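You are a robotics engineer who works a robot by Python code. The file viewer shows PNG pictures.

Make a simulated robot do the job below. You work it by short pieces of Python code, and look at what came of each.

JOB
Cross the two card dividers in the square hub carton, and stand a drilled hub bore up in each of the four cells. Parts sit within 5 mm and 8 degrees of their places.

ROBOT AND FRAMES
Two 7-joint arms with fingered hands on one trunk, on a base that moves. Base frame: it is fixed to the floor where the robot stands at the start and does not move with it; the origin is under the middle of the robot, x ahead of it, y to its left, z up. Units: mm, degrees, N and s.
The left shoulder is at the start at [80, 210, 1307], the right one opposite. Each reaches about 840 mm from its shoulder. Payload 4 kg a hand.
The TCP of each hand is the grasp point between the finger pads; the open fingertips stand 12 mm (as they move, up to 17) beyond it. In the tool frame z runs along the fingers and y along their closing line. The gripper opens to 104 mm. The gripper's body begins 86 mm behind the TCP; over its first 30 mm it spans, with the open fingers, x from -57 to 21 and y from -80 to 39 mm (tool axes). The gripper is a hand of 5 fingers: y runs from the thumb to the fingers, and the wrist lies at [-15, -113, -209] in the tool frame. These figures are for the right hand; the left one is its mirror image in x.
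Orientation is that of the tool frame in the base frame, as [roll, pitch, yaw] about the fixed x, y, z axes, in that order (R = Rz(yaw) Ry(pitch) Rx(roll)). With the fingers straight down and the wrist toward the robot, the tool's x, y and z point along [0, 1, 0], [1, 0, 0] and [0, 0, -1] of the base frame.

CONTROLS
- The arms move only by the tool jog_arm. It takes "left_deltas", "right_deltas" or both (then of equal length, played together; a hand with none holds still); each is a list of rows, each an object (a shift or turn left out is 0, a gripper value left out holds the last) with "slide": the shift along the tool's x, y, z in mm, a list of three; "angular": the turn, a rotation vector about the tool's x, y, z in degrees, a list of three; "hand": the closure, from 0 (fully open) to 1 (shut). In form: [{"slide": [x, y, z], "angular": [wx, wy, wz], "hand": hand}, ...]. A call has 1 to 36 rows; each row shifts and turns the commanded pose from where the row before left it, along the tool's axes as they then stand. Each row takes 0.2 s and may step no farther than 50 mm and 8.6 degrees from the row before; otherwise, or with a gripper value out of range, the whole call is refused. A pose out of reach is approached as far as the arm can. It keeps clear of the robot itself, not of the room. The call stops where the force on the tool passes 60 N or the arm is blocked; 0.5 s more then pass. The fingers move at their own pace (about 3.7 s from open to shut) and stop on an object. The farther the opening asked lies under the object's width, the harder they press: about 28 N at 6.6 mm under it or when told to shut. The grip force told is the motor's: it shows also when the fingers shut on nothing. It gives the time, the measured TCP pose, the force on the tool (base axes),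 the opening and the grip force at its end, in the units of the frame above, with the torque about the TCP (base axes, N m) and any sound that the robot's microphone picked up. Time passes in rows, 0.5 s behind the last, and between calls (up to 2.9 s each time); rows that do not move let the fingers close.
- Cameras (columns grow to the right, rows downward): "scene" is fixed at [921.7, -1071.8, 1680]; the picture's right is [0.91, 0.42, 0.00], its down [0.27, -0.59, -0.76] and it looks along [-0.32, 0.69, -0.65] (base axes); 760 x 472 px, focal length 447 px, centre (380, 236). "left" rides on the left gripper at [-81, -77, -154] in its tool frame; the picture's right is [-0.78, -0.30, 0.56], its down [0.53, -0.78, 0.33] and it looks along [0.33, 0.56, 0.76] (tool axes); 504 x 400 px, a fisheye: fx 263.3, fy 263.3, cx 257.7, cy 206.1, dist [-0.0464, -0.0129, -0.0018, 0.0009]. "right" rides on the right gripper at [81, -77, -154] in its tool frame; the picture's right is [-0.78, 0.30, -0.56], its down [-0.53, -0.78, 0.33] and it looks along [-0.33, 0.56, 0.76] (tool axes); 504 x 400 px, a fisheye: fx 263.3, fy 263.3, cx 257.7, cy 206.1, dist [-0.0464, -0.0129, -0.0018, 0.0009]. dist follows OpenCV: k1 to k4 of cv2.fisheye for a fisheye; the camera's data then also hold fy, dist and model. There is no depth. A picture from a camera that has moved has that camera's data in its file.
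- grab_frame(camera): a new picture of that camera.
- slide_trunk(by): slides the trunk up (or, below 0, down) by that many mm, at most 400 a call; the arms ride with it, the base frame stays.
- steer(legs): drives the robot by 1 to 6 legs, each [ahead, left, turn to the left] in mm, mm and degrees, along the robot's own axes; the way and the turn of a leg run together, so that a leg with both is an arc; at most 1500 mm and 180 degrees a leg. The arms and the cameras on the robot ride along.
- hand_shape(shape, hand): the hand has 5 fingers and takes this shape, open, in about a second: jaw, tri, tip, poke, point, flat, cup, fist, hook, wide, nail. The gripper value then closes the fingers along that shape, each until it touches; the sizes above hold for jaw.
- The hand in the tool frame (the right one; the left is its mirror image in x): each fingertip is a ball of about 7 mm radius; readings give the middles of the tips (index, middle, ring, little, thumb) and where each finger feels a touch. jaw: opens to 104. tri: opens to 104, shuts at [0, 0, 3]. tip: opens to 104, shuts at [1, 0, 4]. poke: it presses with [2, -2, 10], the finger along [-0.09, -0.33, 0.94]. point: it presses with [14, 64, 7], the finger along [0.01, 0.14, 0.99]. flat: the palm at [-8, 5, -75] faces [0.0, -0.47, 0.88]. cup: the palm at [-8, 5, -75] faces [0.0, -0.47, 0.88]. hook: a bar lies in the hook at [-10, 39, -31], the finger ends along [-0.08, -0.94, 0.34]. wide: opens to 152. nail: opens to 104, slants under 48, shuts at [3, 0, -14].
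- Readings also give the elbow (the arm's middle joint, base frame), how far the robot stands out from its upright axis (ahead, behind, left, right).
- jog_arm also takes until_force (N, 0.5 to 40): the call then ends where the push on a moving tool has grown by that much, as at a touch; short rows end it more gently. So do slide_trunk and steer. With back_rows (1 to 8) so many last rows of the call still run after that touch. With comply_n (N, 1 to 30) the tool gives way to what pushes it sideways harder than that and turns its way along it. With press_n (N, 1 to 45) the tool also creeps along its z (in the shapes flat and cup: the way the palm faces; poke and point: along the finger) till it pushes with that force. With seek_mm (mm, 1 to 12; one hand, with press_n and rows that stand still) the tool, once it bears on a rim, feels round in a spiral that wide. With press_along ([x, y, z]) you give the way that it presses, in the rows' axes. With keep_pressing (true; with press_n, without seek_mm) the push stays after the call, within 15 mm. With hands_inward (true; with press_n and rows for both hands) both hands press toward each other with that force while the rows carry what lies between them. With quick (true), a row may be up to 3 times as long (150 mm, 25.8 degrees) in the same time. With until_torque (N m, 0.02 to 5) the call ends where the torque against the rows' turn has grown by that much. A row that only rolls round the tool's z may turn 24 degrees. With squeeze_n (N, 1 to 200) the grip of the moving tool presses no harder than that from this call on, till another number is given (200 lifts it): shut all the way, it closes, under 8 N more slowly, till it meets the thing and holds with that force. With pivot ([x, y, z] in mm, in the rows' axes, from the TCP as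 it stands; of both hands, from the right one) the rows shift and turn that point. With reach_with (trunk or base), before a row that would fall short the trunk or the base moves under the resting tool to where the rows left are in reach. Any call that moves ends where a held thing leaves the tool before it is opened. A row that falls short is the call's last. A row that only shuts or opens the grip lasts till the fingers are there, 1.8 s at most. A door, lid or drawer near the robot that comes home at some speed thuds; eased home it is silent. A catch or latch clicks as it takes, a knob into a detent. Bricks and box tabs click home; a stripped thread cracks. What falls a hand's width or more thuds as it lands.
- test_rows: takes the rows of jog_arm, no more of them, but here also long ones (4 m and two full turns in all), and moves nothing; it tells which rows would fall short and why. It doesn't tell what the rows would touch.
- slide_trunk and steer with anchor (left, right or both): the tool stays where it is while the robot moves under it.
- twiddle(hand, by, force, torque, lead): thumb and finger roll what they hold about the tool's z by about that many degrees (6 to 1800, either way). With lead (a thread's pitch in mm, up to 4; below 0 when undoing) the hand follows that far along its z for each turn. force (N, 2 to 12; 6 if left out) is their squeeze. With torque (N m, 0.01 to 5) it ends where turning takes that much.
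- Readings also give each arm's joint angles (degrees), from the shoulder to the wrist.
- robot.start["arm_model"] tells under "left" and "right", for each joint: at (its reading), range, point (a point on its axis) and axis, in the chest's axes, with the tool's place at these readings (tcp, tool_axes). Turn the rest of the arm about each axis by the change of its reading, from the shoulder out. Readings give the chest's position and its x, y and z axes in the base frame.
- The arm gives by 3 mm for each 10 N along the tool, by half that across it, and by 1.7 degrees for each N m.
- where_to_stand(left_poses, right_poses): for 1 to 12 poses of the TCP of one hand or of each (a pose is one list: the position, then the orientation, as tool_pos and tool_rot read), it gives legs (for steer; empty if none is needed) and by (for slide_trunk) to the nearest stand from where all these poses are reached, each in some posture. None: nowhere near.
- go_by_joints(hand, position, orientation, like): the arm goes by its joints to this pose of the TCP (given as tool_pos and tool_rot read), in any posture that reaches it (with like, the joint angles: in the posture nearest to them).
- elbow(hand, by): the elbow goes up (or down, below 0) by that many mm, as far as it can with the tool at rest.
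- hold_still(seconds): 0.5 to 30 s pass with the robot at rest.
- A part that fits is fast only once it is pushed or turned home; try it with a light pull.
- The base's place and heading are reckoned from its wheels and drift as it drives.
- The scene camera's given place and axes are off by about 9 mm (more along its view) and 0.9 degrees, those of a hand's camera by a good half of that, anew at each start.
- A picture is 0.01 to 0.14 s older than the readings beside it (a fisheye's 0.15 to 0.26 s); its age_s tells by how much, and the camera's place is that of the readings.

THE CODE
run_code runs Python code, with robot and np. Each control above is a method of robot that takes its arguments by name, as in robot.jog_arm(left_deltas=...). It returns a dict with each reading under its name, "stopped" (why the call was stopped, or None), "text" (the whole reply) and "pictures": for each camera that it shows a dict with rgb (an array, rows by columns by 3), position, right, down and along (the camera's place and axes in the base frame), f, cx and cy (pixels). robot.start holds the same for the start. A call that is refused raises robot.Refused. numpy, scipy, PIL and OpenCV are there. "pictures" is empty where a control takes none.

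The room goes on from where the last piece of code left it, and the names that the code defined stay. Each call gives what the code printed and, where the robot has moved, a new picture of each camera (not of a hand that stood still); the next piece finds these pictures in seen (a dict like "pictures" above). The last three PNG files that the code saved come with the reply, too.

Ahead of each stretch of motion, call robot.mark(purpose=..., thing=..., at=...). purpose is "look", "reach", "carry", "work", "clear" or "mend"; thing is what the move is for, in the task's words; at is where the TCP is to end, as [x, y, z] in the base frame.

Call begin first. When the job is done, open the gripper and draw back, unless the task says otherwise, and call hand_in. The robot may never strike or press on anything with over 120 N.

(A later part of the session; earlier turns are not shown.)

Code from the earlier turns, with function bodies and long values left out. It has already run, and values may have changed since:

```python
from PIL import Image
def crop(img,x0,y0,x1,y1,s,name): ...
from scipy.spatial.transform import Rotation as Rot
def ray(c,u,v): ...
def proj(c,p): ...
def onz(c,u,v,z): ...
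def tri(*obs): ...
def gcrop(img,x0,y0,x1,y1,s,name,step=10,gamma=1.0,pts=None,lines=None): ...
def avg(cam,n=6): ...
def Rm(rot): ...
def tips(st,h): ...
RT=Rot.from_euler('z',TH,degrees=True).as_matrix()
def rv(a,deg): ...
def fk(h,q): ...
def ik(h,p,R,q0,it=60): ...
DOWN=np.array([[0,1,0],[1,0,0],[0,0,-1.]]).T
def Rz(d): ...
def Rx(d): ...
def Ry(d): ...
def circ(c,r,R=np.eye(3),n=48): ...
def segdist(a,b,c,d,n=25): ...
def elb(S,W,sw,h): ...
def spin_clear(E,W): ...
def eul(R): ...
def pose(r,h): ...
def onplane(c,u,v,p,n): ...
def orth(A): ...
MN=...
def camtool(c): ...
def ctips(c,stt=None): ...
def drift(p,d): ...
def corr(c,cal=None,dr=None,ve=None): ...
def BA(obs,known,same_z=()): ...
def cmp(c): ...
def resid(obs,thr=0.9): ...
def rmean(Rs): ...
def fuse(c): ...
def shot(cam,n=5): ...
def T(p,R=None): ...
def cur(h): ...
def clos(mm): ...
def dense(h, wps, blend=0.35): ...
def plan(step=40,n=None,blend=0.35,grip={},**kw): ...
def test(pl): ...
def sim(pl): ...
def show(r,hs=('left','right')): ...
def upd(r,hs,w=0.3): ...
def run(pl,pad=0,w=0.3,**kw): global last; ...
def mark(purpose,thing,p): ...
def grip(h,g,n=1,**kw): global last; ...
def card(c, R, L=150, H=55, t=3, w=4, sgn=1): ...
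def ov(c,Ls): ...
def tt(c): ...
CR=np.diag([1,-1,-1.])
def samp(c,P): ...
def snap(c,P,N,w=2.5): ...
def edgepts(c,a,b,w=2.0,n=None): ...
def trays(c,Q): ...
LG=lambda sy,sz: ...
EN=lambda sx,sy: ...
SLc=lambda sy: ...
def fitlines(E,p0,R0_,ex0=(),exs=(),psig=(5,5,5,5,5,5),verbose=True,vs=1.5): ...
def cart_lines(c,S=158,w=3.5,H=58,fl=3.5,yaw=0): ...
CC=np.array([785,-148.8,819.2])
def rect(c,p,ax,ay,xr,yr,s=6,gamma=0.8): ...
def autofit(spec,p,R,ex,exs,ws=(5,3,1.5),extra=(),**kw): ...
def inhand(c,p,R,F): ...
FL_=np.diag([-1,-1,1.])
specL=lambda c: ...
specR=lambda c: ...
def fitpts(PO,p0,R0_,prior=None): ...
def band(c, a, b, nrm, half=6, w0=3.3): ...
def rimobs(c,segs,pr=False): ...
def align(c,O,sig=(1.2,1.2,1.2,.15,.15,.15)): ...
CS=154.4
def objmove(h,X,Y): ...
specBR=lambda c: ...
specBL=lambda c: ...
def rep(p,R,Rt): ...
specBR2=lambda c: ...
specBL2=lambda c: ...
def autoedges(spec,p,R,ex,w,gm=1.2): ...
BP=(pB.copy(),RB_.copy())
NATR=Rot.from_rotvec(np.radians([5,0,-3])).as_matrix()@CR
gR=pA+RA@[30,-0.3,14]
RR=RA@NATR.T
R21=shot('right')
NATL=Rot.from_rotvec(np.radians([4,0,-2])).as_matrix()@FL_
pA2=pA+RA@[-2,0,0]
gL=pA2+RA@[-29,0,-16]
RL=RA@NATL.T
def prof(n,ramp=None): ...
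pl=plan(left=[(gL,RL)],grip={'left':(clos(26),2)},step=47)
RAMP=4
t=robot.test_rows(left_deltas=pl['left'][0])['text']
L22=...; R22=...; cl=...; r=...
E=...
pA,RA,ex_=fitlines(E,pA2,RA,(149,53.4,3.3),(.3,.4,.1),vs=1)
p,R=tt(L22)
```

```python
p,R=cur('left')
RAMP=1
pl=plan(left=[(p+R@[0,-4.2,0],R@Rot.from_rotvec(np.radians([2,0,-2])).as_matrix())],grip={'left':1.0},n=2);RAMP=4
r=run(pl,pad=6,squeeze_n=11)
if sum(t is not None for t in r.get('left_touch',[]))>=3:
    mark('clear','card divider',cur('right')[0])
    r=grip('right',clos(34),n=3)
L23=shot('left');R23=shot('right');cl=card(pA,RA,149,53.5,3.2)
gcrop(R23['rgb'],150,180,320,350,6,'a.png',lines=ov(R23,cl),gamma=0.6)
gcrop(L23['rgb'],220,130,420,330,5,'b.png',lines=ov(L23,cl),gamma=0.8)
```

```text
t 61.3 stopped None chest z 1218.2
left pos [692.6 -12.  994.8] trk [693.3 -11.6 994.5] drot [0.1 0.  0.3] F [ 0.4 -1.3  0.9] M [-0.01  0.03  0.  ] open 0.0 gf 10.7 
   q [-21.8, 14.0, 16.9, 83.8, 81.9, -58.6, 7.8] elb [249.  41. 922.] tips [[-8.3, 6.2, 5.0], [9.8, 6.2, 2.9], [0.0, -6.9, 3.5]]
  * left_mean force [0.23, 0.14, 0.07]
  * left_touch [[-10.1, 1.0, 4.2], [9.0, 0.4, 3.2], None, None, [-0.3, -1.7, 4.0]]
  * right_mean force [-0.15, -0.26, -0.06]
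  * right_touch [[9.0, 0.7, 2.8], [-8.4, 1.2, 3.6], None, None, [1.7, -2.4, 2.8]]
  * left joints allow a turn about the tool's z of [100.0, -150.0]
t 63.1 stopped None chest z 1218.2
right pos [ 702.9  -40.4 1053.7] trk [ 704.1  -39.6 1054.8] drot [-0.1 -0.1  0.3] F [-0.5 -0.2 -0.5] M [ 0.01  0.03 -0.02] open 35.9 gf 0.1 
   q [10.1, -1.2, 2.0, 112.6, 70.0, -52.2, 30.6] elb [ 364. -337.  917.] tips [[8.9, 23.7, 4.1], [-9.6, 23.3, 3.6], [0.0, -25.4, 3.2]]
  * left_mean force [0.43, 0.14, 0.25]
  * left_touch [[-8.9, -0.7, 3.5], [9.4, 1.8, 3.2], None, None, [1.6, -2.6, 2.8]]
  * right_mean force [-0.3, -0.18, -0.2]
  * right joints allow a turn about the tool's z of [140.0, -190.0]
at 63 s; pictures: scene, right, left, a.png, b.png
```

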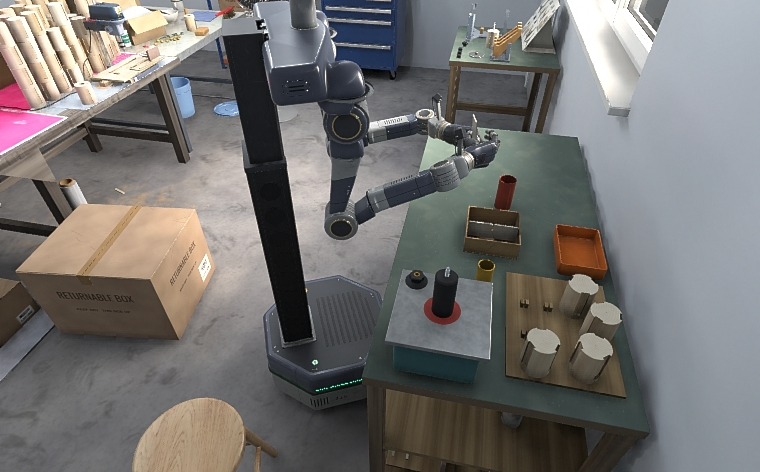

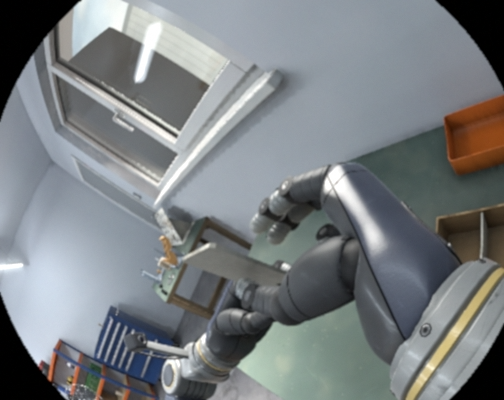

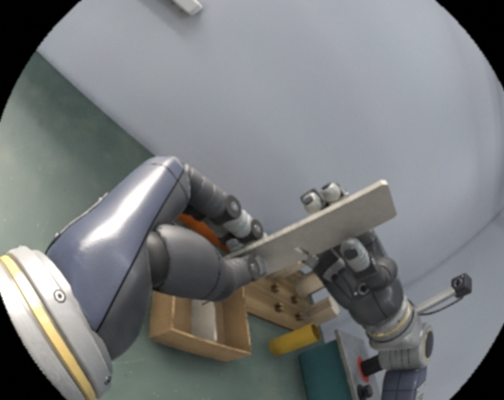

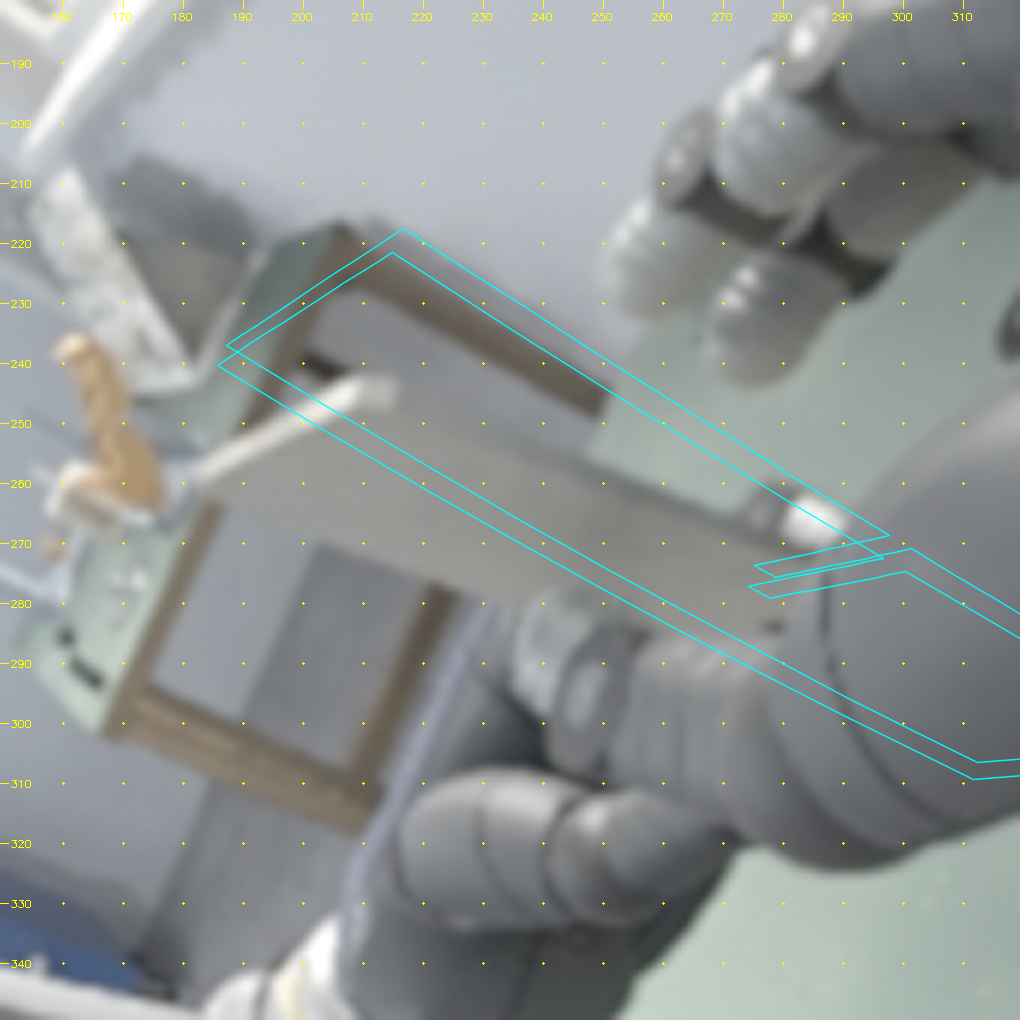

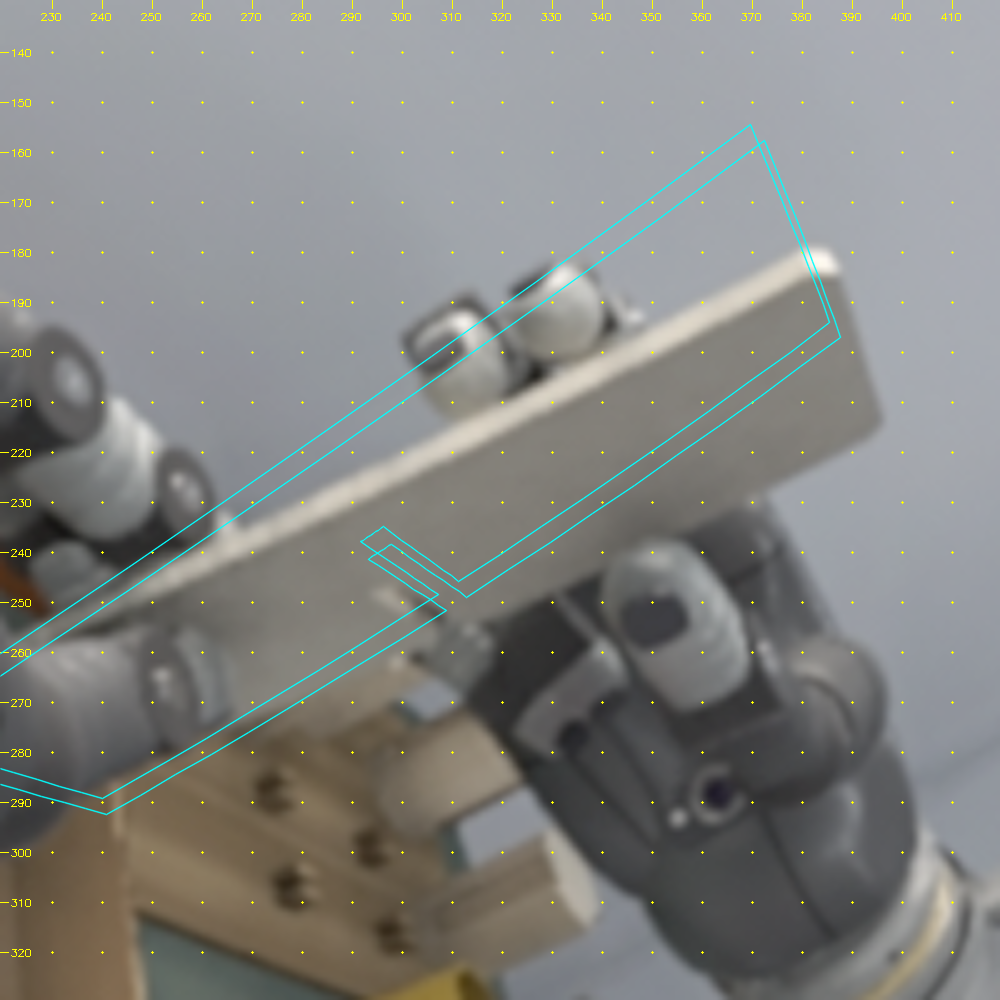

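```python
E=[(L23,np.vstack([edgepts(L23,(270,235),(303,218)),edgepts(L23,(350,195),(378,180))]),LG(-1,-1)),(L23,edgepts(L23,(256,247),(380,185),w=1.8),LG(1,-1)),(L23,np.vstack([edgepts(L23,(320,253),(364,230)),edgepts(L23,(375,226.5),(392,218))]),LG(1,1)),(L23,edgepts(L23,(388.5,187),(395.5,210)),EN(1,1)),
(R23,edgepts(R23,(249,256.5),(271,265)),LG(-1,1)),(R23,edgepts(R23,(188,264),(230,279)),LG(1,-1)),(R23,edgepts(R23,(190,252),(206,243)),EN(1,-1))]
pA,RA,ex_=fitlines(E,pA,RA,(149,53.4,3.3),(.3,.4,.1),vs=1,psig=(20,)*6)
A_in=inhand(L23,pA,RA,FL_)
RAt=np.array([[0,-1,0],[-1,0,0],[0,0,-1.]]).T
Rl_t=RAt@A_in[1].T;pl_t=CC+[0,0,26.7+12]-Rl_t@A_in[0]
pr,Rr=cur('right');pl_,Rl=cur('left')
pl=plan(right=[(pr-Rr[:,2]*90,Rr),([850,-290,1000],Rz(25)@Rx(25)@DOWN),([900,-335,935],Rz(30)@DOWN)],
        left=[(pl_-Rl[:,2]*25,Rl),(pl_t+[-15,25,75],Rx(-15)@Rl_t),(pl_t,Rl_t)],grip={'right':clos(86)})
sim(pl);test(pl)
for (p,R),(p2,R2_) in zip(pl['left'][1],pl['right'][1]):
    C=np.vstack(card(p+R@A_in[0],R@A_in[1]));print(p.round(0),C[:,2].min().round(0),p2.round(0),round(np.linalg.norm(C-p2,axis=1).min()),round(np.linalg.norm(p+R@MN['left'][0]-p2-R2_@MN['right'][0])))
```

```text
fit [-1.37, 5.19, 1.14, 1.56, -0.32, 9.55, 149.0, 53.03, 3.28, -0.01, -0.3, 0.11] 
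 sd [0.25, 0.6, 1.17, 0.22, 0.28, 0.18, 0.3, 0.29, 0.08, 0.94, 1.0, 0.3] 
 res [(-0.01, 0.13), (0.02, 0.07), (-0.07, 0.42), (-0.0, 0.07), (-0.02, 0.12), (0.03, 0.16), (0.01, 0.14)]
in hand [-28.54  -4.8   15.01] [3.98 0.44 6.81]
right 20 rows q [ 42.  40.  -7.  80.  26. -89. -31.] elbow [ 561. -379.  976.] wrist [ 809. -405. 1144.] spindle 120 err 0.0
left 20 rows q [-39.  46. -16.  57. -10. -66.  34.] elbow [395.   8. 996.] wrist [ 657. -118. 1074.] spindle 392 err 0.0
every row is in reach
left fingertips at the last pose, as now bent (base frame): [[801.0, 43.0, 869.0], [797.0, 60.0, 870.0], [776.0, 71.0, 937.0], [771.0, 82.0, 943.0], [786.0, 48.0, 870.0]]
right fingertips at the last pose, as now bent (base frame): [[962.0, -115.0, 932.0], [974.0, -129.0, 932.0], [961.0, -161.0, 992.0], [968.0, -170.0, 998.0], [931.0, -155.0, 933.0]]
[692.  -8. 995.] 948.0 [ 705.  -45. 1055.] 12 343
[688.   5. 995.] 948.0 [ 707.  -59. 1055.] 26 370
[688.   9. 993.] 945.0 [ 712.  -83. 1055.] 50 395
[694.   2. 990.] 939.0 [ 718. -115. 1055.] 67 409
[701.  -7. 986.] 931.0 [ 729. -140. 1051.] 74 410
[707. -15. 983.] 925.0 [ 742. -156. 1046.] 75 399
[714. -24. 979.] 919.0 [ 755. -172. 1040.] 76 385
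[721. -32. 975.] 914.0 [ 768. -189. 1034.] 79 368
[727. -41. 972.] 909.0 [ 782. -205. 1029.] 84 349
[734. -49. 968.] 905.0 [ 795. -221. 1023.] 90 328
[741. -57. 964.] 902.0 [ 808. -238. 1018.] 98 306
[747. -66. 961.] 899.0 [ 821. -254. 1012.] 108 283
[754. -74. 957.] 897.0 [ 834. -270. 1007.] 120 259
[761. -83. 953.] 896.0 [ 847. -285.  998.] 131 234
[767. -91. 948.] 894.0 [ 860. -299.  986.] 140 206
[ 774. -100.  931.] 880.0 [ 874. -311.  969.] 148 180
[ 779. -109.  906.] 858.0 [ 885. -322.  954.] 155 161
[ 782. -115.  888.] 843.0 [ 893. -329.  944.] 161 151
[ 785. -119.  877.] 833.0 [ 898. -334.  937.] 165 145
[ 785. -120.  873.] 830.0 [ 900. -335.  935.] 166 144
at 63 s; pictures: scene
```

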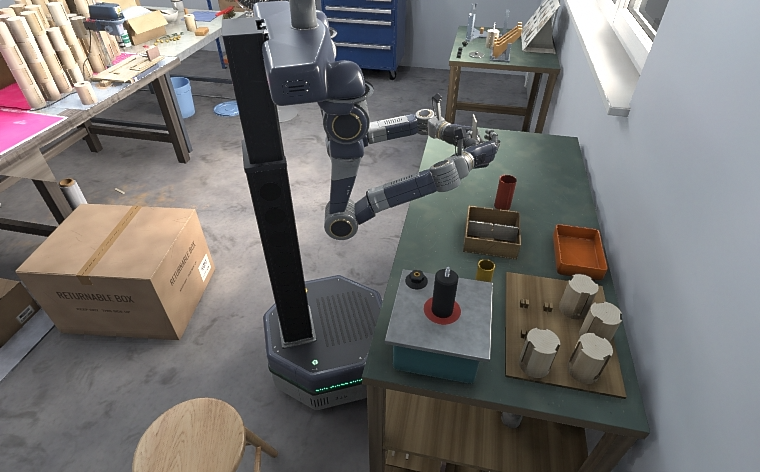

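```python
mark('carry','card divider',pl_t-[0,0,65])
r=run(pl,pad=2)
L24=shot('left');R24=shot('right')
p,R=tt(L24);pA,RA=p+R@A_in[0],R@A_in[1]
cB=card(*BP,149,53,3.2)
cl=card(pA,RA,149,53.3,3.2)+cart_lines(CC,CS+3,3)[:2]+cB
gcrop(L24['rgb'],200,100,460,350,4,'a.png',lines=ov(L24,cl),gamma=0.7)
gcrop(R24['rgb'],0,70,150,270,5,'b.png',lines=ov(R24,cl),gamma=0.7)
gcrop(L24['rgb'],270,200,370,300,10,'c.png',gamma=0.7)
```

```text
t 68.2 stopped None chest z 1217.0
right pos [ 899.8 -335.6  935.6] trk [ 900. -335.  935.] drot [0.3 0.1 0.2] F [-0.4 -0.5 -0.1] M [ 0.03 -0.01  0.  ] open 84.0 gf 0.0 
   q [42.5, 39.9, -7.5, 81.4, 26.8, -89.6, -30.6] elb [ 559. -379.  975.] tips [[9.0, 50.3, 4.8], [-9.2, 49.9, 3.6], [0.3, -51.5, 3.4]]
left pos [ 785.4 -116.9  872.7] trk [ 785.3 -119.8  872.9] drot [-0.  -0.1 -0. ] F [-0.7  0.8 -0.9] M [0.01 0.02 0.01] open 0.0 gf 11.2 
   q [-37.8, 45.0, -16.7, 58.6, -9.5, -66.6, 34.0] elb [391.  15. 993.] tips [[-9.3, 4.2, 4.4], [7.7, 7.0, 4.0], [1.2, -7.3, 2.8]]
  * left_mean force [-0.14, 0.08, -0.03]
  * left_touch [[-9.0, -1.5, 4.2], [9.1, 2.8, 3.8], None, None, [0.4, -2.0, 3.0]]
  * right_mean force [0.09, 0.23, 0.27]
  * left joints allow a turn about the tool's z of [90.0, -60.0]
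  * right joints allow a turn about the tool's z of [170.0, -90.0]
at 68 s; pictures: scene, right, left, a.png, b.png, c.png
```

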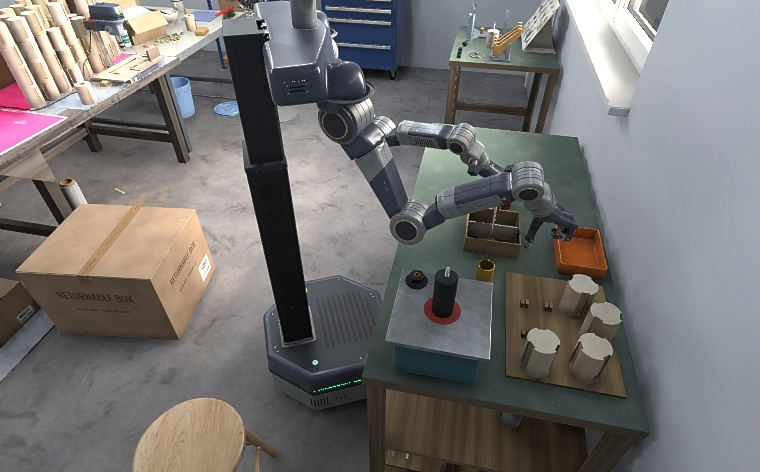

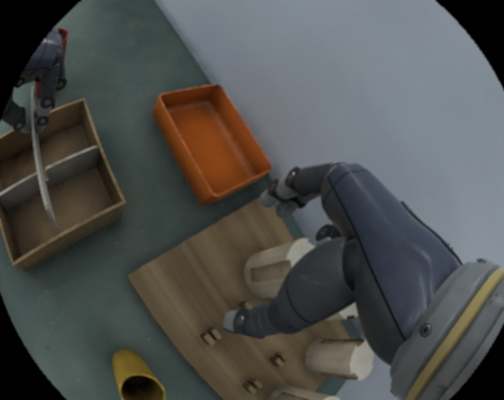

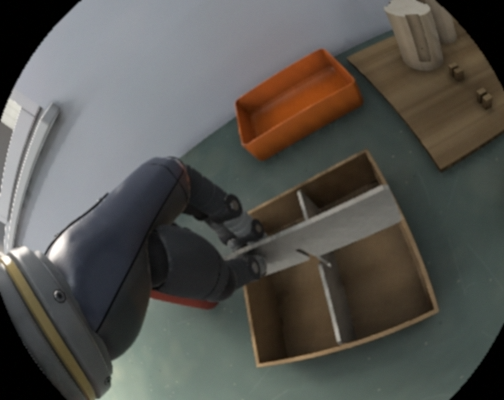

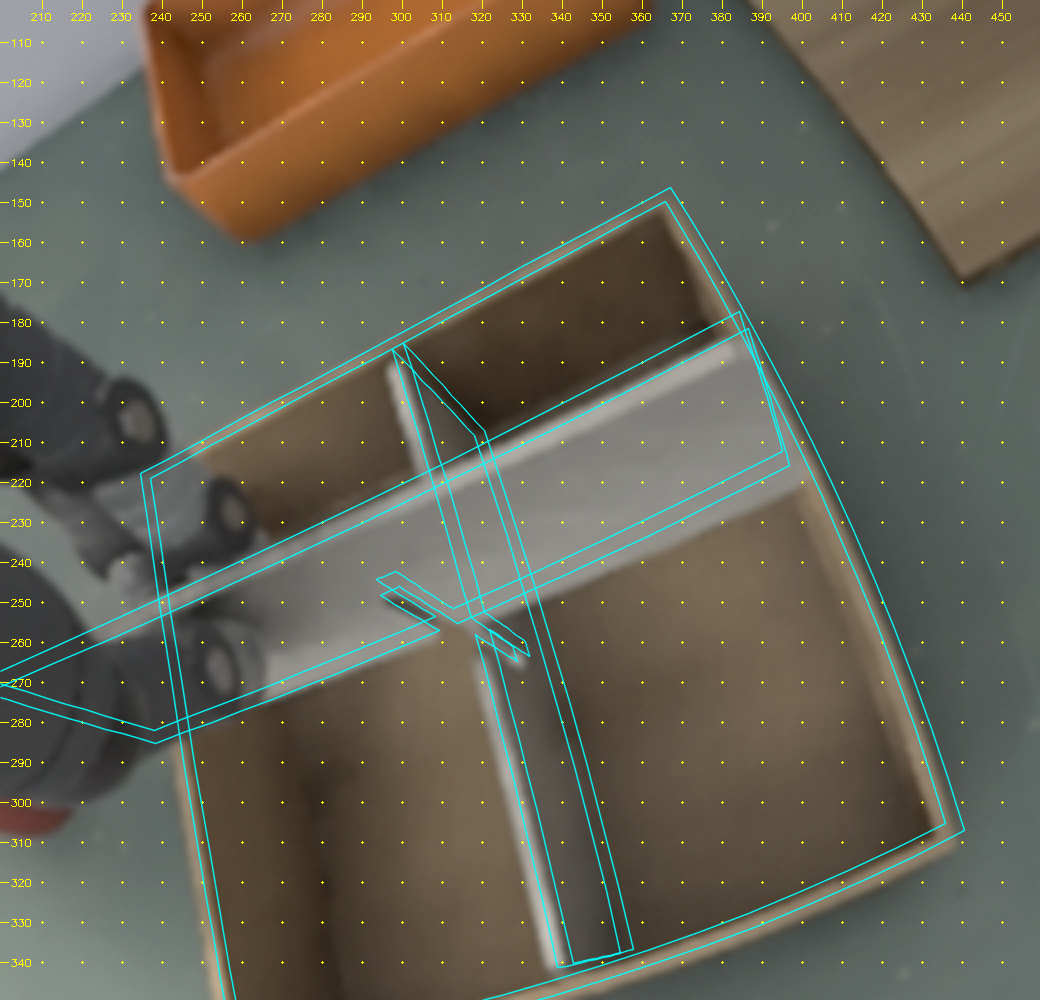

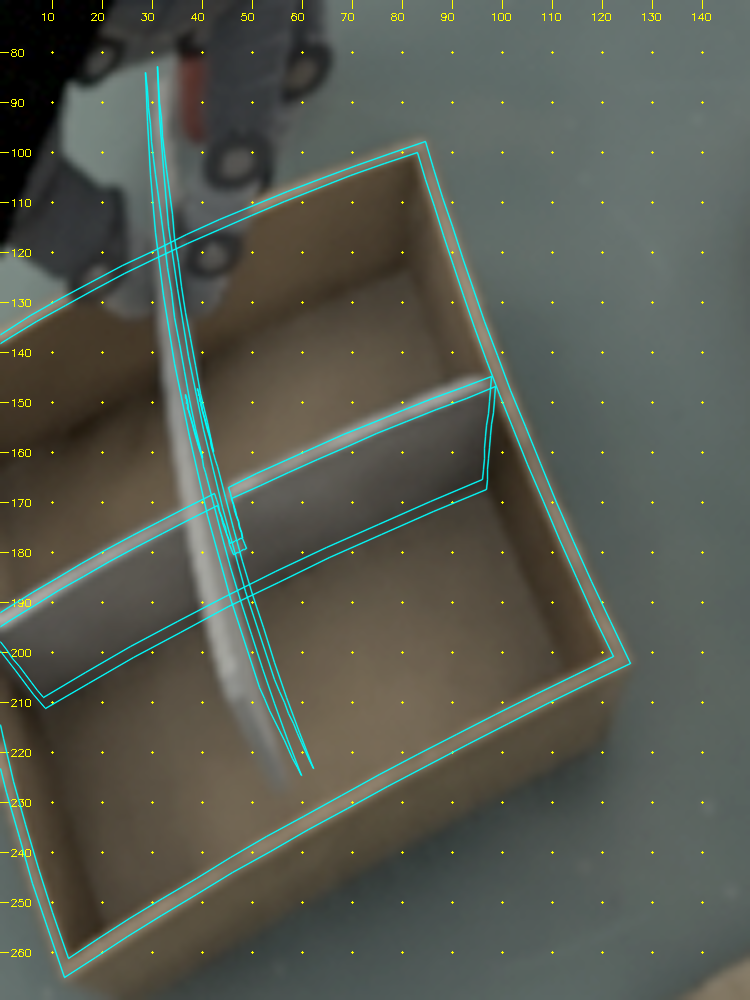

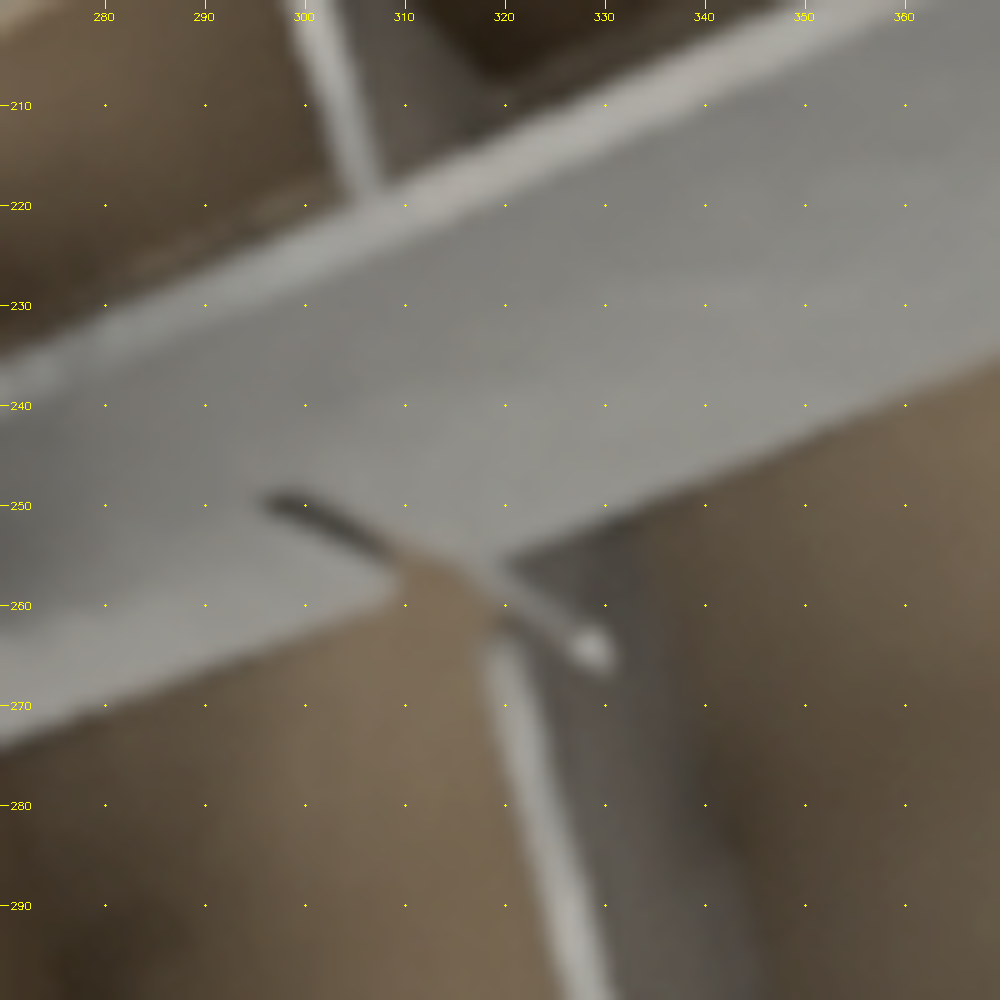

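```python
segL=[('N',t) for t in(-55,-25,25,55)]+[('F',t) for t in(-55,-25,25,50)]+[('L',-60),('L',-40),('R',-60),('R',-30),('R',60),('R',45)]
segR2=[('F',t) for t in(-55,-25,25,55)]+[('R',t) for t in(-55,-25,25,55)]+[('L',55),('L',40),('N',-60),('N',-45)]
def align2(c,seg):
    align(c,rimobs(c,seg),sig=(2,2,2,.2,.2,.2));align(c,rimobs(c,seg))
align2(L24,segL);align2(R24,segR2)
for c in (L24,R24):
    print([ (t,np.round(band(c,CC+[t-7,0,0],CC+[t+7,0,0],[0,1,0])[0][:2].mean(),2)) for t in (-55,-25,50,60)])
specBL3=lambda c:[(c,LG(-1,1),[(8,68),(-68,-45)]),(c,LG(1,1),[(8,68),(-68,-45)]),(c,LG(1,-1),[(8,66)])]
specBR3=lambda c:[(c,LG(-1,1),[(20,68),(-68,-12)]),(c,LG(1,1),[(20,68),(-68,-12)])]
pB,RB_,exB,E=autofit(specBL3(L24)+specBR3(R24),*BP,(149,53.2,3.3),(.3,.3,.2),ws=(2.2,1.5),vs=0.3,extra=[(L24,np.array([[328.7,264.3]]),lambda L,H,t:([0,0,0],[0,1,0])),(L24,np.array([[328.7,264.3]]),lambda L,H,t:([0,0,0],[1,0,0]))])
rep(pB,RB_,Rz(180))
E=[(L24,np.vstack([edgepts(L24,(270,235.3),(302,220)),edgepts(L24,(310,217),(378,185.5))]),LG(-1,-1)),(L24,edgepts(L24,(280,235),(378,190.5),w=1.8),LG(1,-1)),(L24,np.vstack([edgepts(L24,(270,274),(306,260.5)),edgepts(L24,(322,254.7),(397,222.5))]),LG(1,1)),(L24,edgepts(L24,(389,192),(398.5,216)),EN(1,1)),
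(R24,edgepts(R24,(33.5,150),(42.5,203)),LG(1,-1)),(R24,np.vstack([edgepts(R24,(37,143),(40,160)),edgepts(R24,(45.5,190),(58,222))]),LG(-1,1))]
pA,RA,ex_=fitlines(E,pA,RA,(149,53.3,3.3),(.3,.3,.1),vs=.3,psig=(20,)*6)
inhand(L24,pA,RA,FL_);rep(pA,RA,RAt)
cB=card(pB,RB_,*exB);cl=card(pA,RA,*ex_)+cart_lines(CC,CS+3,3)[:2]+cB
gcrop(L24['rgb'],250,160,420,310,7,'a.png',lines=ov(L24,cl),gamma=0.7,pts=np.vstack([e[1] for e in E if e[0] is L24]))
gcrop(R24['rgb'],10,120,90,250,8,'b.png',lines=ov(R24,cl),gamma=0.7,pts=np.vstack([e[1] for e in E if e[0] is R24]))
```

```text
left shift(table) [ 2.48 -2.36  0.01] rot [0.02 0.25 0.21] res mm 0.2
left shift(table) [ 2.32 -2.3   0.08] rot [-0.01  0.23  0.17] res mm 0.31
right shift(table) [ 0.31  1.24 -0.49] rot [-0.15  0.07 -0.13] res mm 0.21
right shift(table) [ 0.29  1.14 -0.58] rot [-0.13  0.07 -0.13] res mm 0.22
[(-55, np.float64(0.57)), (-25, np.float64(0.34)), (50, np.float64(-0.29)), (60, np.float64(-0.4))]
[(-55, np.float64(0.58)), (-25, np.float64(0.36)), (50, np.float64(-0.05)), (60, np.float64(-0.12))]
fit [0.01, 0.02, 0.02, 0.03, 0.05, -0.03, 149.0, 53.21, 3.6, 0.0, 0.02, 0.0] 
 sd [0.52, 0.39, 1.44, 0.26, 0.7, 0.26, 0.3, 0.3, 0.12, 0.3, 0.29, 0.3] 
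 res [(-0.02, 0.15), (0.06, 0.13), (0.06, 0.68), (0.16, 0.1), (-0.16, 0.07), (0.0, 0.0), (-1.24, 0.0)]
off [  0.39   0.47 -25.76] rot [ 1.38 -0.67 -0.73]
Traceback (most recent call last):
  File "code65", line 15, in <module>
    pA,RA,ex_=fitlines(E,pA,RA,(149,53.3,3.3),(.3,.3,.1),vs=.3,psig=(20,)*6)
              ~~~~~~~~^^^^^^^^^^^^^^^^^^^^^^^^^^^^^^^^^^^^^^^^^^^^^^^^^^^^^^
  File "code33", line 3, in fitlines
    RS=[trays(c,Q) for c,Q,fn in E];ids=list(dict.fromkeys(id(e[0]) for e in E));ne=len(ex0);nv=len(ids)-1
        ~~~~~^^^^^
  File "code28", line 23, in trays
    cc=corr(c);rs=[ray(cc,u,v) for u,v in Q];return rs[0][0]@RT,np.array([d for o,d in rs])@RT
                                                    ~~^^^
IndexError: list index out of range
at 68 s; pictures: none, as the robot has not moved
```

```python
print([len(e[1]) for e in E])
print('slot floor',onplane(corr(L24),328.7,264.3,RT@(CC+[0,0.17,0]),RT@[0,1,0])@RT-CC)
E=[e for e in E if len(e[1])]
pA,RA,ex_=fitlines(E,pA,RA,(149,53.3,3.3),(.3,.3,.1),vs=.3,psig=(20,)*6)
inhand(L24,pA,RA,FL_);rep(pA,RA,RAt)
BP=(CC+[0.3,0.17,-26.3],Rz(179.55))
cB=card(*BP,*exB);cl=card(pA,RA,*ex_)+cart_lines(CC,CS+3,3)[:2]+cB
gcrop(L24['rgb'],250,160,420,310,7,'a.png',lines=ov(L24,cl),gamma=0.7,pts=np.vstack([e[1] for e in E if e[0] is L24]))
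gcrop(R24['rgb'],10,120,90,250,8,'b.png',lines=ov(R24,cl),gamma=0.7,pts=np.vstack([e[1] for e in E if e[0] is R24]))
gcrop(L24['rgb'],360,165,420,235,12,'c.png',gamma=0.8,step=5)
```

```text
[35, 30, 39, 0, 17, 15]
slot floor [  1.48801616   0.17       -29.11666085]
fit [-0.26, 1.42, -3.34, -0.29, 3.03, 3.41, 149.0, 53.91, 3.32, -0.2, 0.01, -0.0] 
 sd [19.94, 1.24, 1.34, 0.17, 0.43, 0.19, 0.3, 0.49, 0.07, 0.39, 0.3, 0.3] 
 res [(0.04, 0.07), (-0.08, 0.08), (0.07, 0.12), (0.06, 0.09), (0.06, 0.82)]
in hand [-28.16  -5.95  11.57] [ 4.46 -2.69 10.11]
off [-1.34  3.33 41.73] rot [-3.08  0.24 -3.47]
at 68 s; pictures: a.png, b.png, c.png
```

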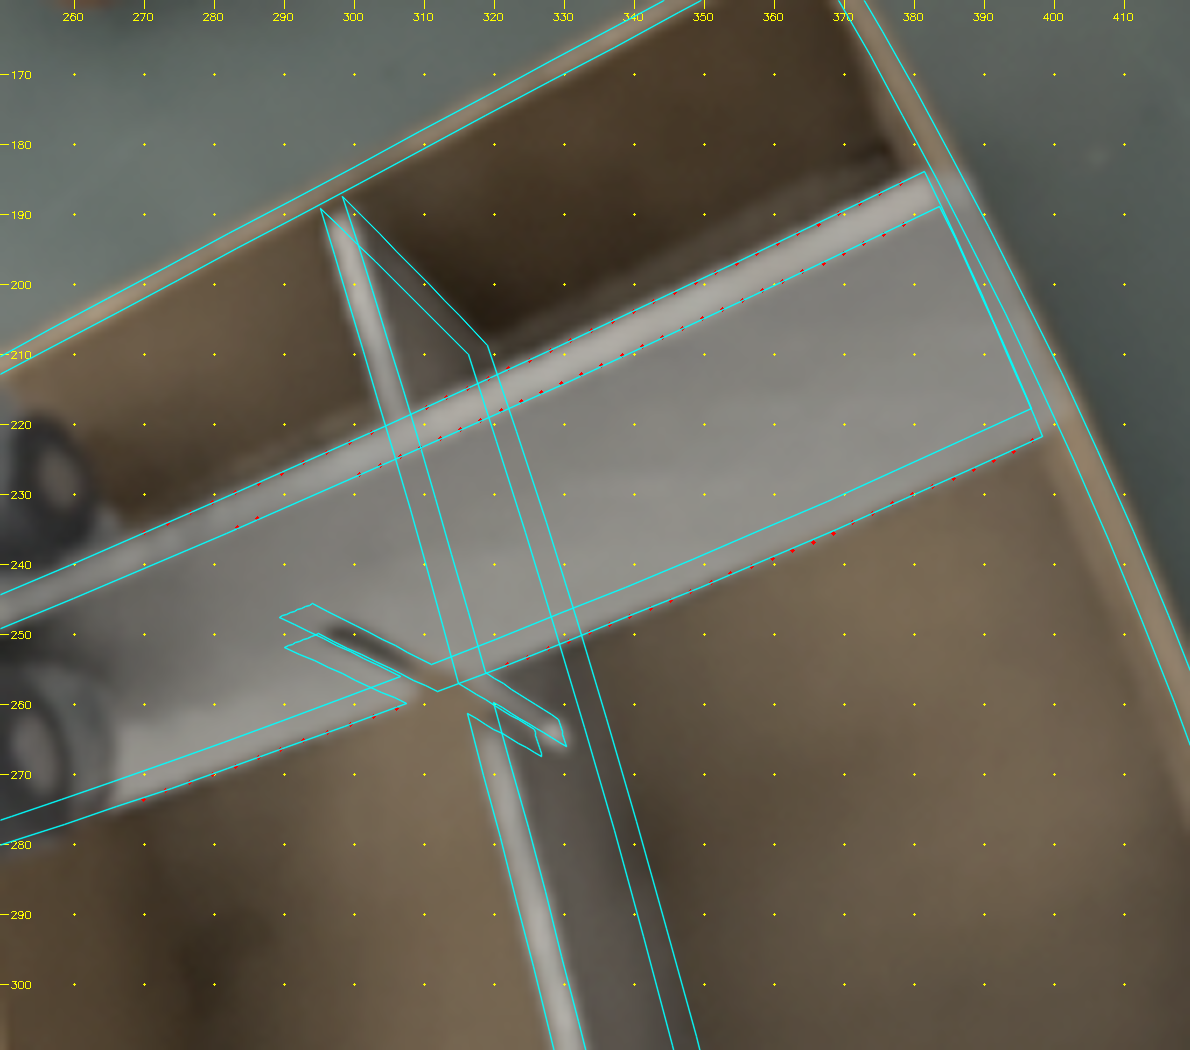

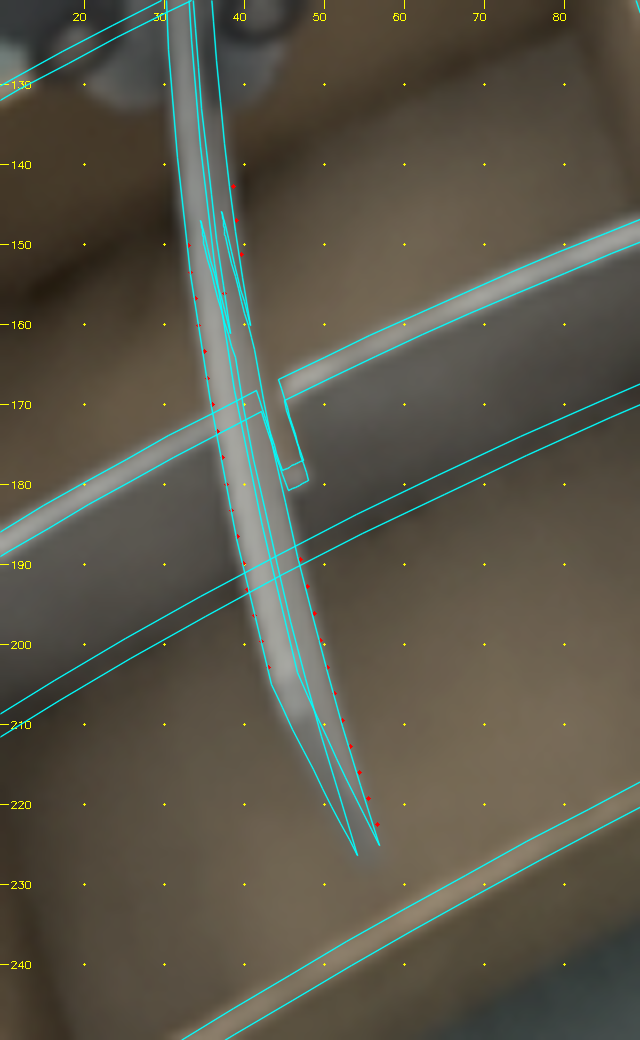

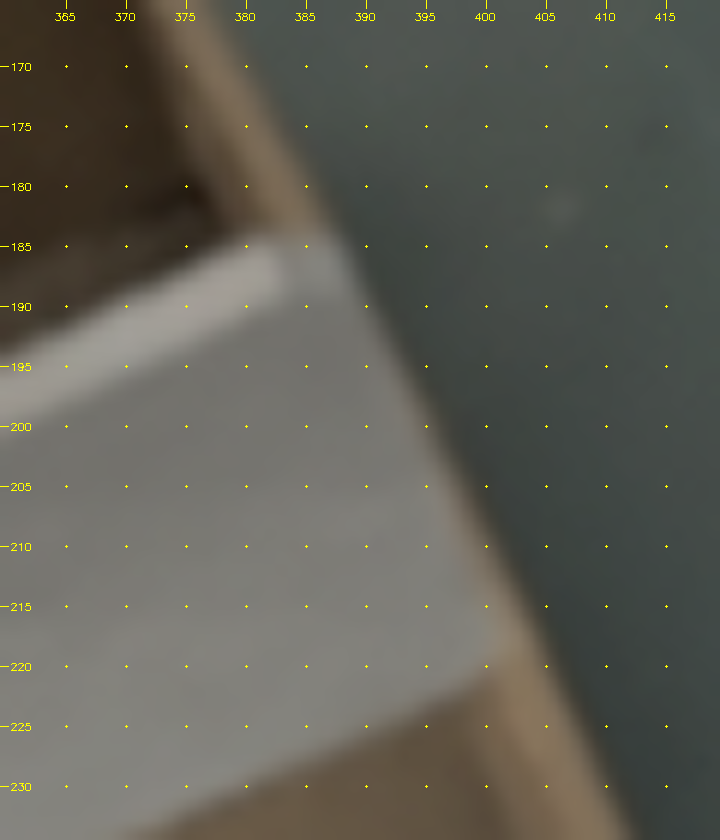

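```python
E2=E+[(L24,np.array([[389.6,189],[392.3,195],[396.7,205],[400.8,215]]),EN(1,1)),(L24,np.array([[298.3,249.2],[312.7,258]]),SLc(1))]
pA,RA,ex_=fitlines(E2,pA,RA,(149,53.3,3.3),(.3,.3,.1),vs=.3,psig=(20,)*6)
A_in=inhand(L24,pA,RA,FL_);rep(pA,RA,RAt)
cl=card(pA,RA,*ex_)+cB
gcrop(L24['rgb'],250,160,420,310,7,'a.png',lines=ov(L24,cl),gamma=0.7)
gcrop(R24['rgb'],10,120,90,250,8,'b.png',lines=ov(R24,cl),gamma=0.7)
ims=[rect(R24,BP[0]-[0,1.6,0],[1,0,0],[0,0,1],(-85,85),(-35,35)),rect(L24,BP[0]-[0,1.6,0],[1,0,0],[0,0,1],(-85,85),(-35,35)),rect(L24,pA+RA[:,1]*1.6,RA[:,0],-RA[:,2],(-85,85),(-35,35))]
Image.fromarray(np.vstack(ims)).save('c.png')
```

```text
fit [3.3, -0.14, 0.33, -0.06, 0.35, 0.13, 148.98, 53.82, 3.33, -0.15, 0.01, -0.01] 
 sd [0.18, 0.3, 0.66, 0.16, 0.28, 0.14, 0.3, 0.45, 0.08, 0.33, 0.3, 0.3] 
 res [(0.04, 0.08), (-0.08, 0.1), (0.07, 0.12), (0.08, 0.09), (0.05, 0.85), (-0.01, 0.13), (0.03, 0.79)]
in hand [-31.44  -6.41  11.74] [ 4.55 -3.04 10.23]
off [-1.400e+00  1.000e-02  4.158e+01] rot [-3.43  0.31 -3.6 ]
at 68 s; pictures: a.png, b.png, c.png
```

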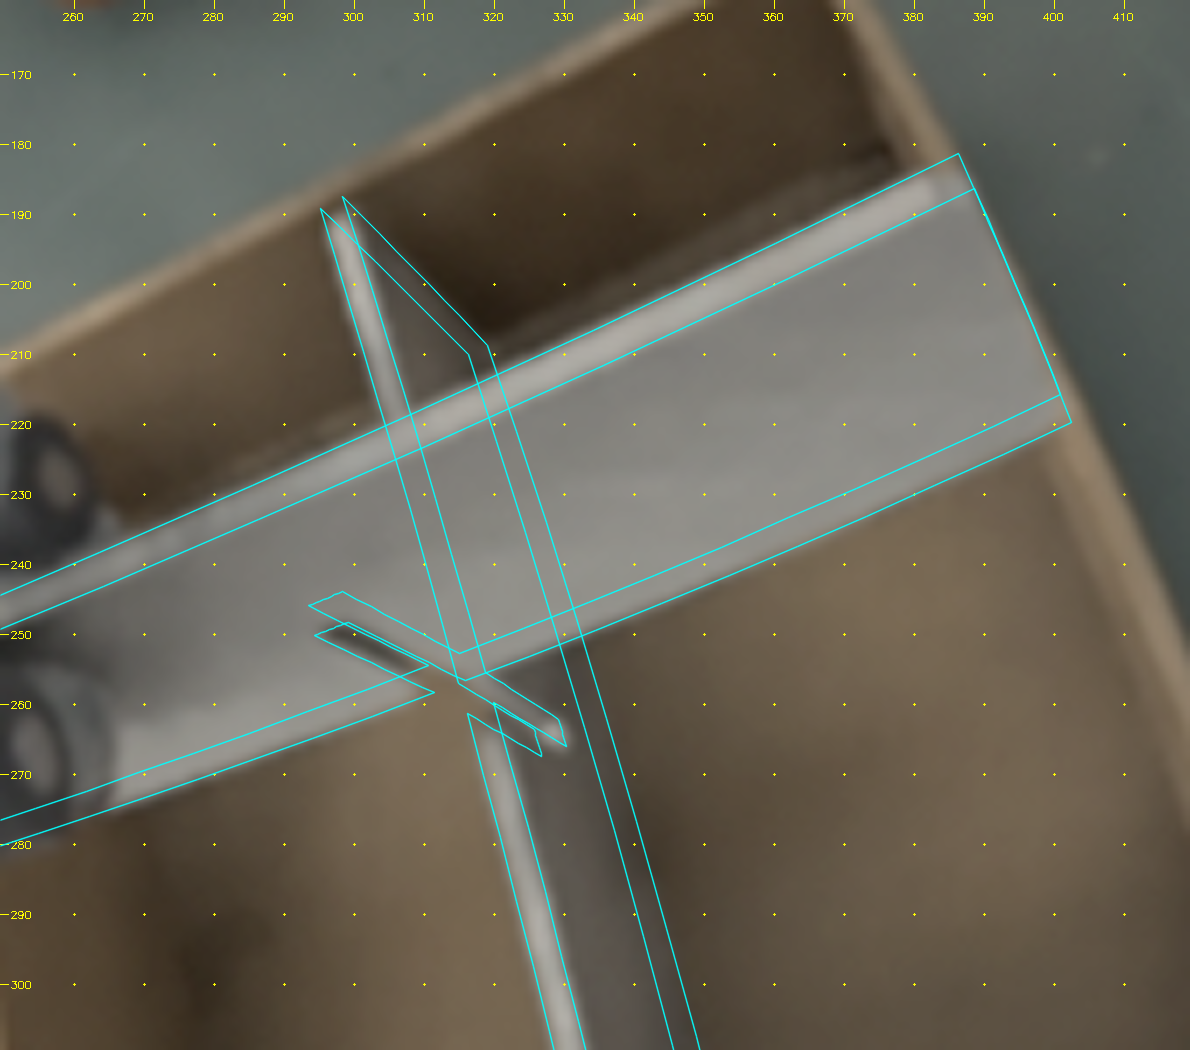

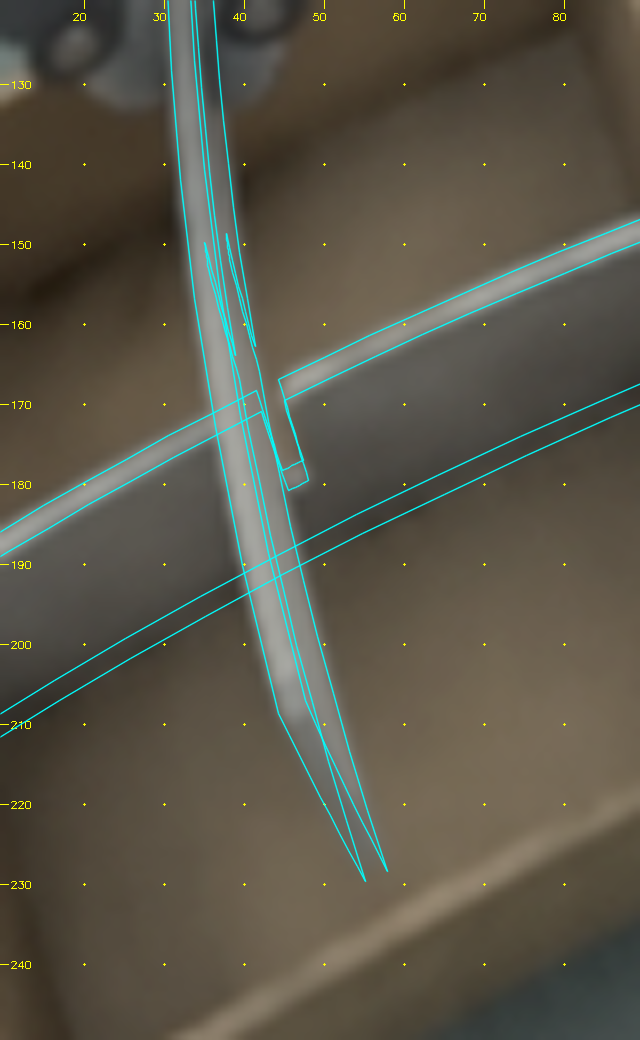

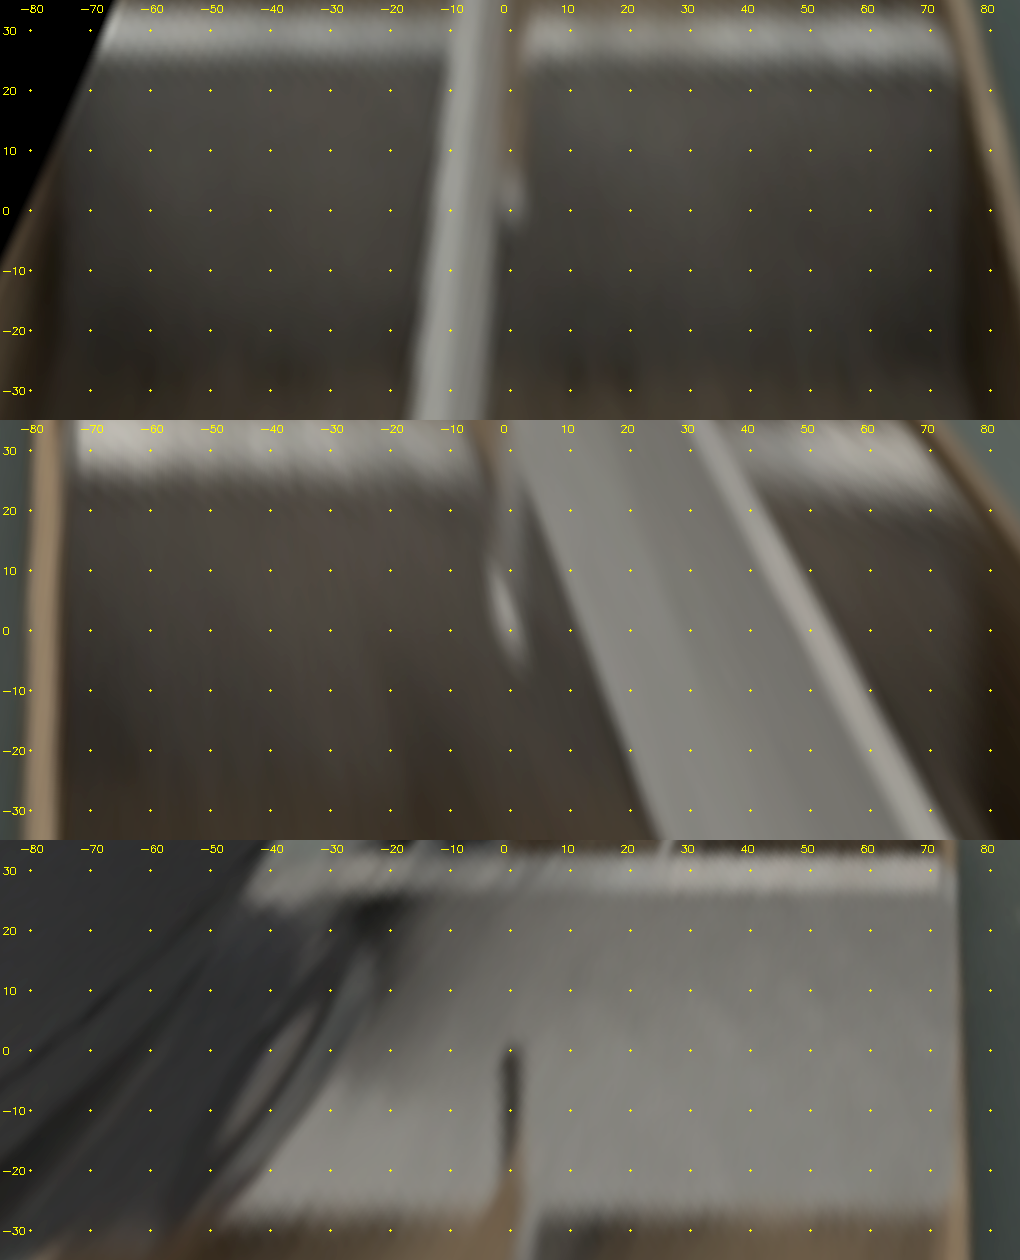

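```python
RAt2=Rz(-0.45)@RAt;XC=CC+[0.3,0.17,0]
pl=plan(left=[objmove('left',(pA,RA),(XC+[0,0,26.7+3.5],RAt2))],step=10)
r=run(pl,pad=1)
def measA(pg,Rg,ws=(3,2,1.5)):
    global Lx,Rx_
    Lx=shot('left');Rx_=shot('right');Rx_['ve']=R24['ve'];align2(Lx,segL)
    spec=[(Lx,LG(-1,-1),[(-12,5),(18,68)]),(Lx,LG(1,-1),[(-5,68)]),(Lx,LG(1,1),[(-38,-8),(10,66)]),(Lx,EN(1,1),[(-20,20)]),(Rx_,LG(1,-1),[(10,68)]),(Rx_,LG(-1,1),[(25,66)])]
    p,R,e,E=autofit(spec,pg,Rg,(149,53.6,3.3),(.1,.2,.1),ws=ws,vs=.3)
    inhand(Lx,p,R,FL_);rep(p,R,RAt2)
    cl=card(p,R,*e)+cB
    gcrop(Lx['rgb'],250,160,420,310,7,'a.png',lines=ov(Lx,cl),gamma=0.7,pts=np.vstack([e[1] for e in E if e[0] is Lx]))
    gcrop(Rx_['rgb'],10,120,90,250,8,'b.png',lines=ov(Rx_,cl),gamma=0.7,pts=np.vstack([e[1] for e in E if e[0] is Rx_]))
    gcrop(Lx['rgb'],280,225,350,285,14,'c.png',gamma=0.7)
    return p,R
pA,RA=measA(XC+[0,0,30.2],RAt2,ws=(2.2,1.5,1.5))
```

```text
t 69.7 stopped None chest z 1217.0
left pos [ 785.4 -119.2  864.2] trk [ 785.4 -119.5  863.2] drot [ 0.1  0.1 -0.1] F [ 0.4  0.  -0.6] M [0.   0.   0.01] open 0.0 gf 11.0 
   q [-39.8, 45.9, -18.1, 55.3, -14.8, -67.6, 39.5] elb [398.   3. 995.] tips [[-9.3, 4.2, 4.4], [8.9, 6.8, 3.6], [1.2, -7.3, 2.8]]
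  * left_touch [[-8.0, -0.2, 3.8], [9.7, 1.9, 2.6], None, None, [-0.3, -2.2, 3.3]]
  * left joints allow a turn about the tool's z of [90.0, -50.0]
left shift(table) [0.75 0.54 0.89] rot [-0.12  0.24  0.14] res mm 0.25
left shift(table) [0.56 0.37 0.69] rot [-0.06  0.18  0.14] res mm 0.27
fit [-0.0, 0.02, -0.02, 0.0, -0.01, -0.01, 149.0, 53.72, 3.35, -0.21, -0.0, -0.01] 
 sd [0.09, 0.36, 0.73, 0.15, 0.3, 0.17, 0.1, 0.23, 0.08, 0.36, 0.3, 0.3] 
 res [(0.02, 0.13), (-0.06, 0.1), (0.07, 0.11), (-0.0, 0.07), (0.05, 0.15), (-0.11, 0.17)]
in hand [-28.56  -6.15  12.61] [ 4.09 -1.62  8.44]
off [ 0.1   0.96 30.22] rot [ 1.55 -0.28  1.78]
at 70 s; pictures: scene, left, a.png, b.png, c.png
```

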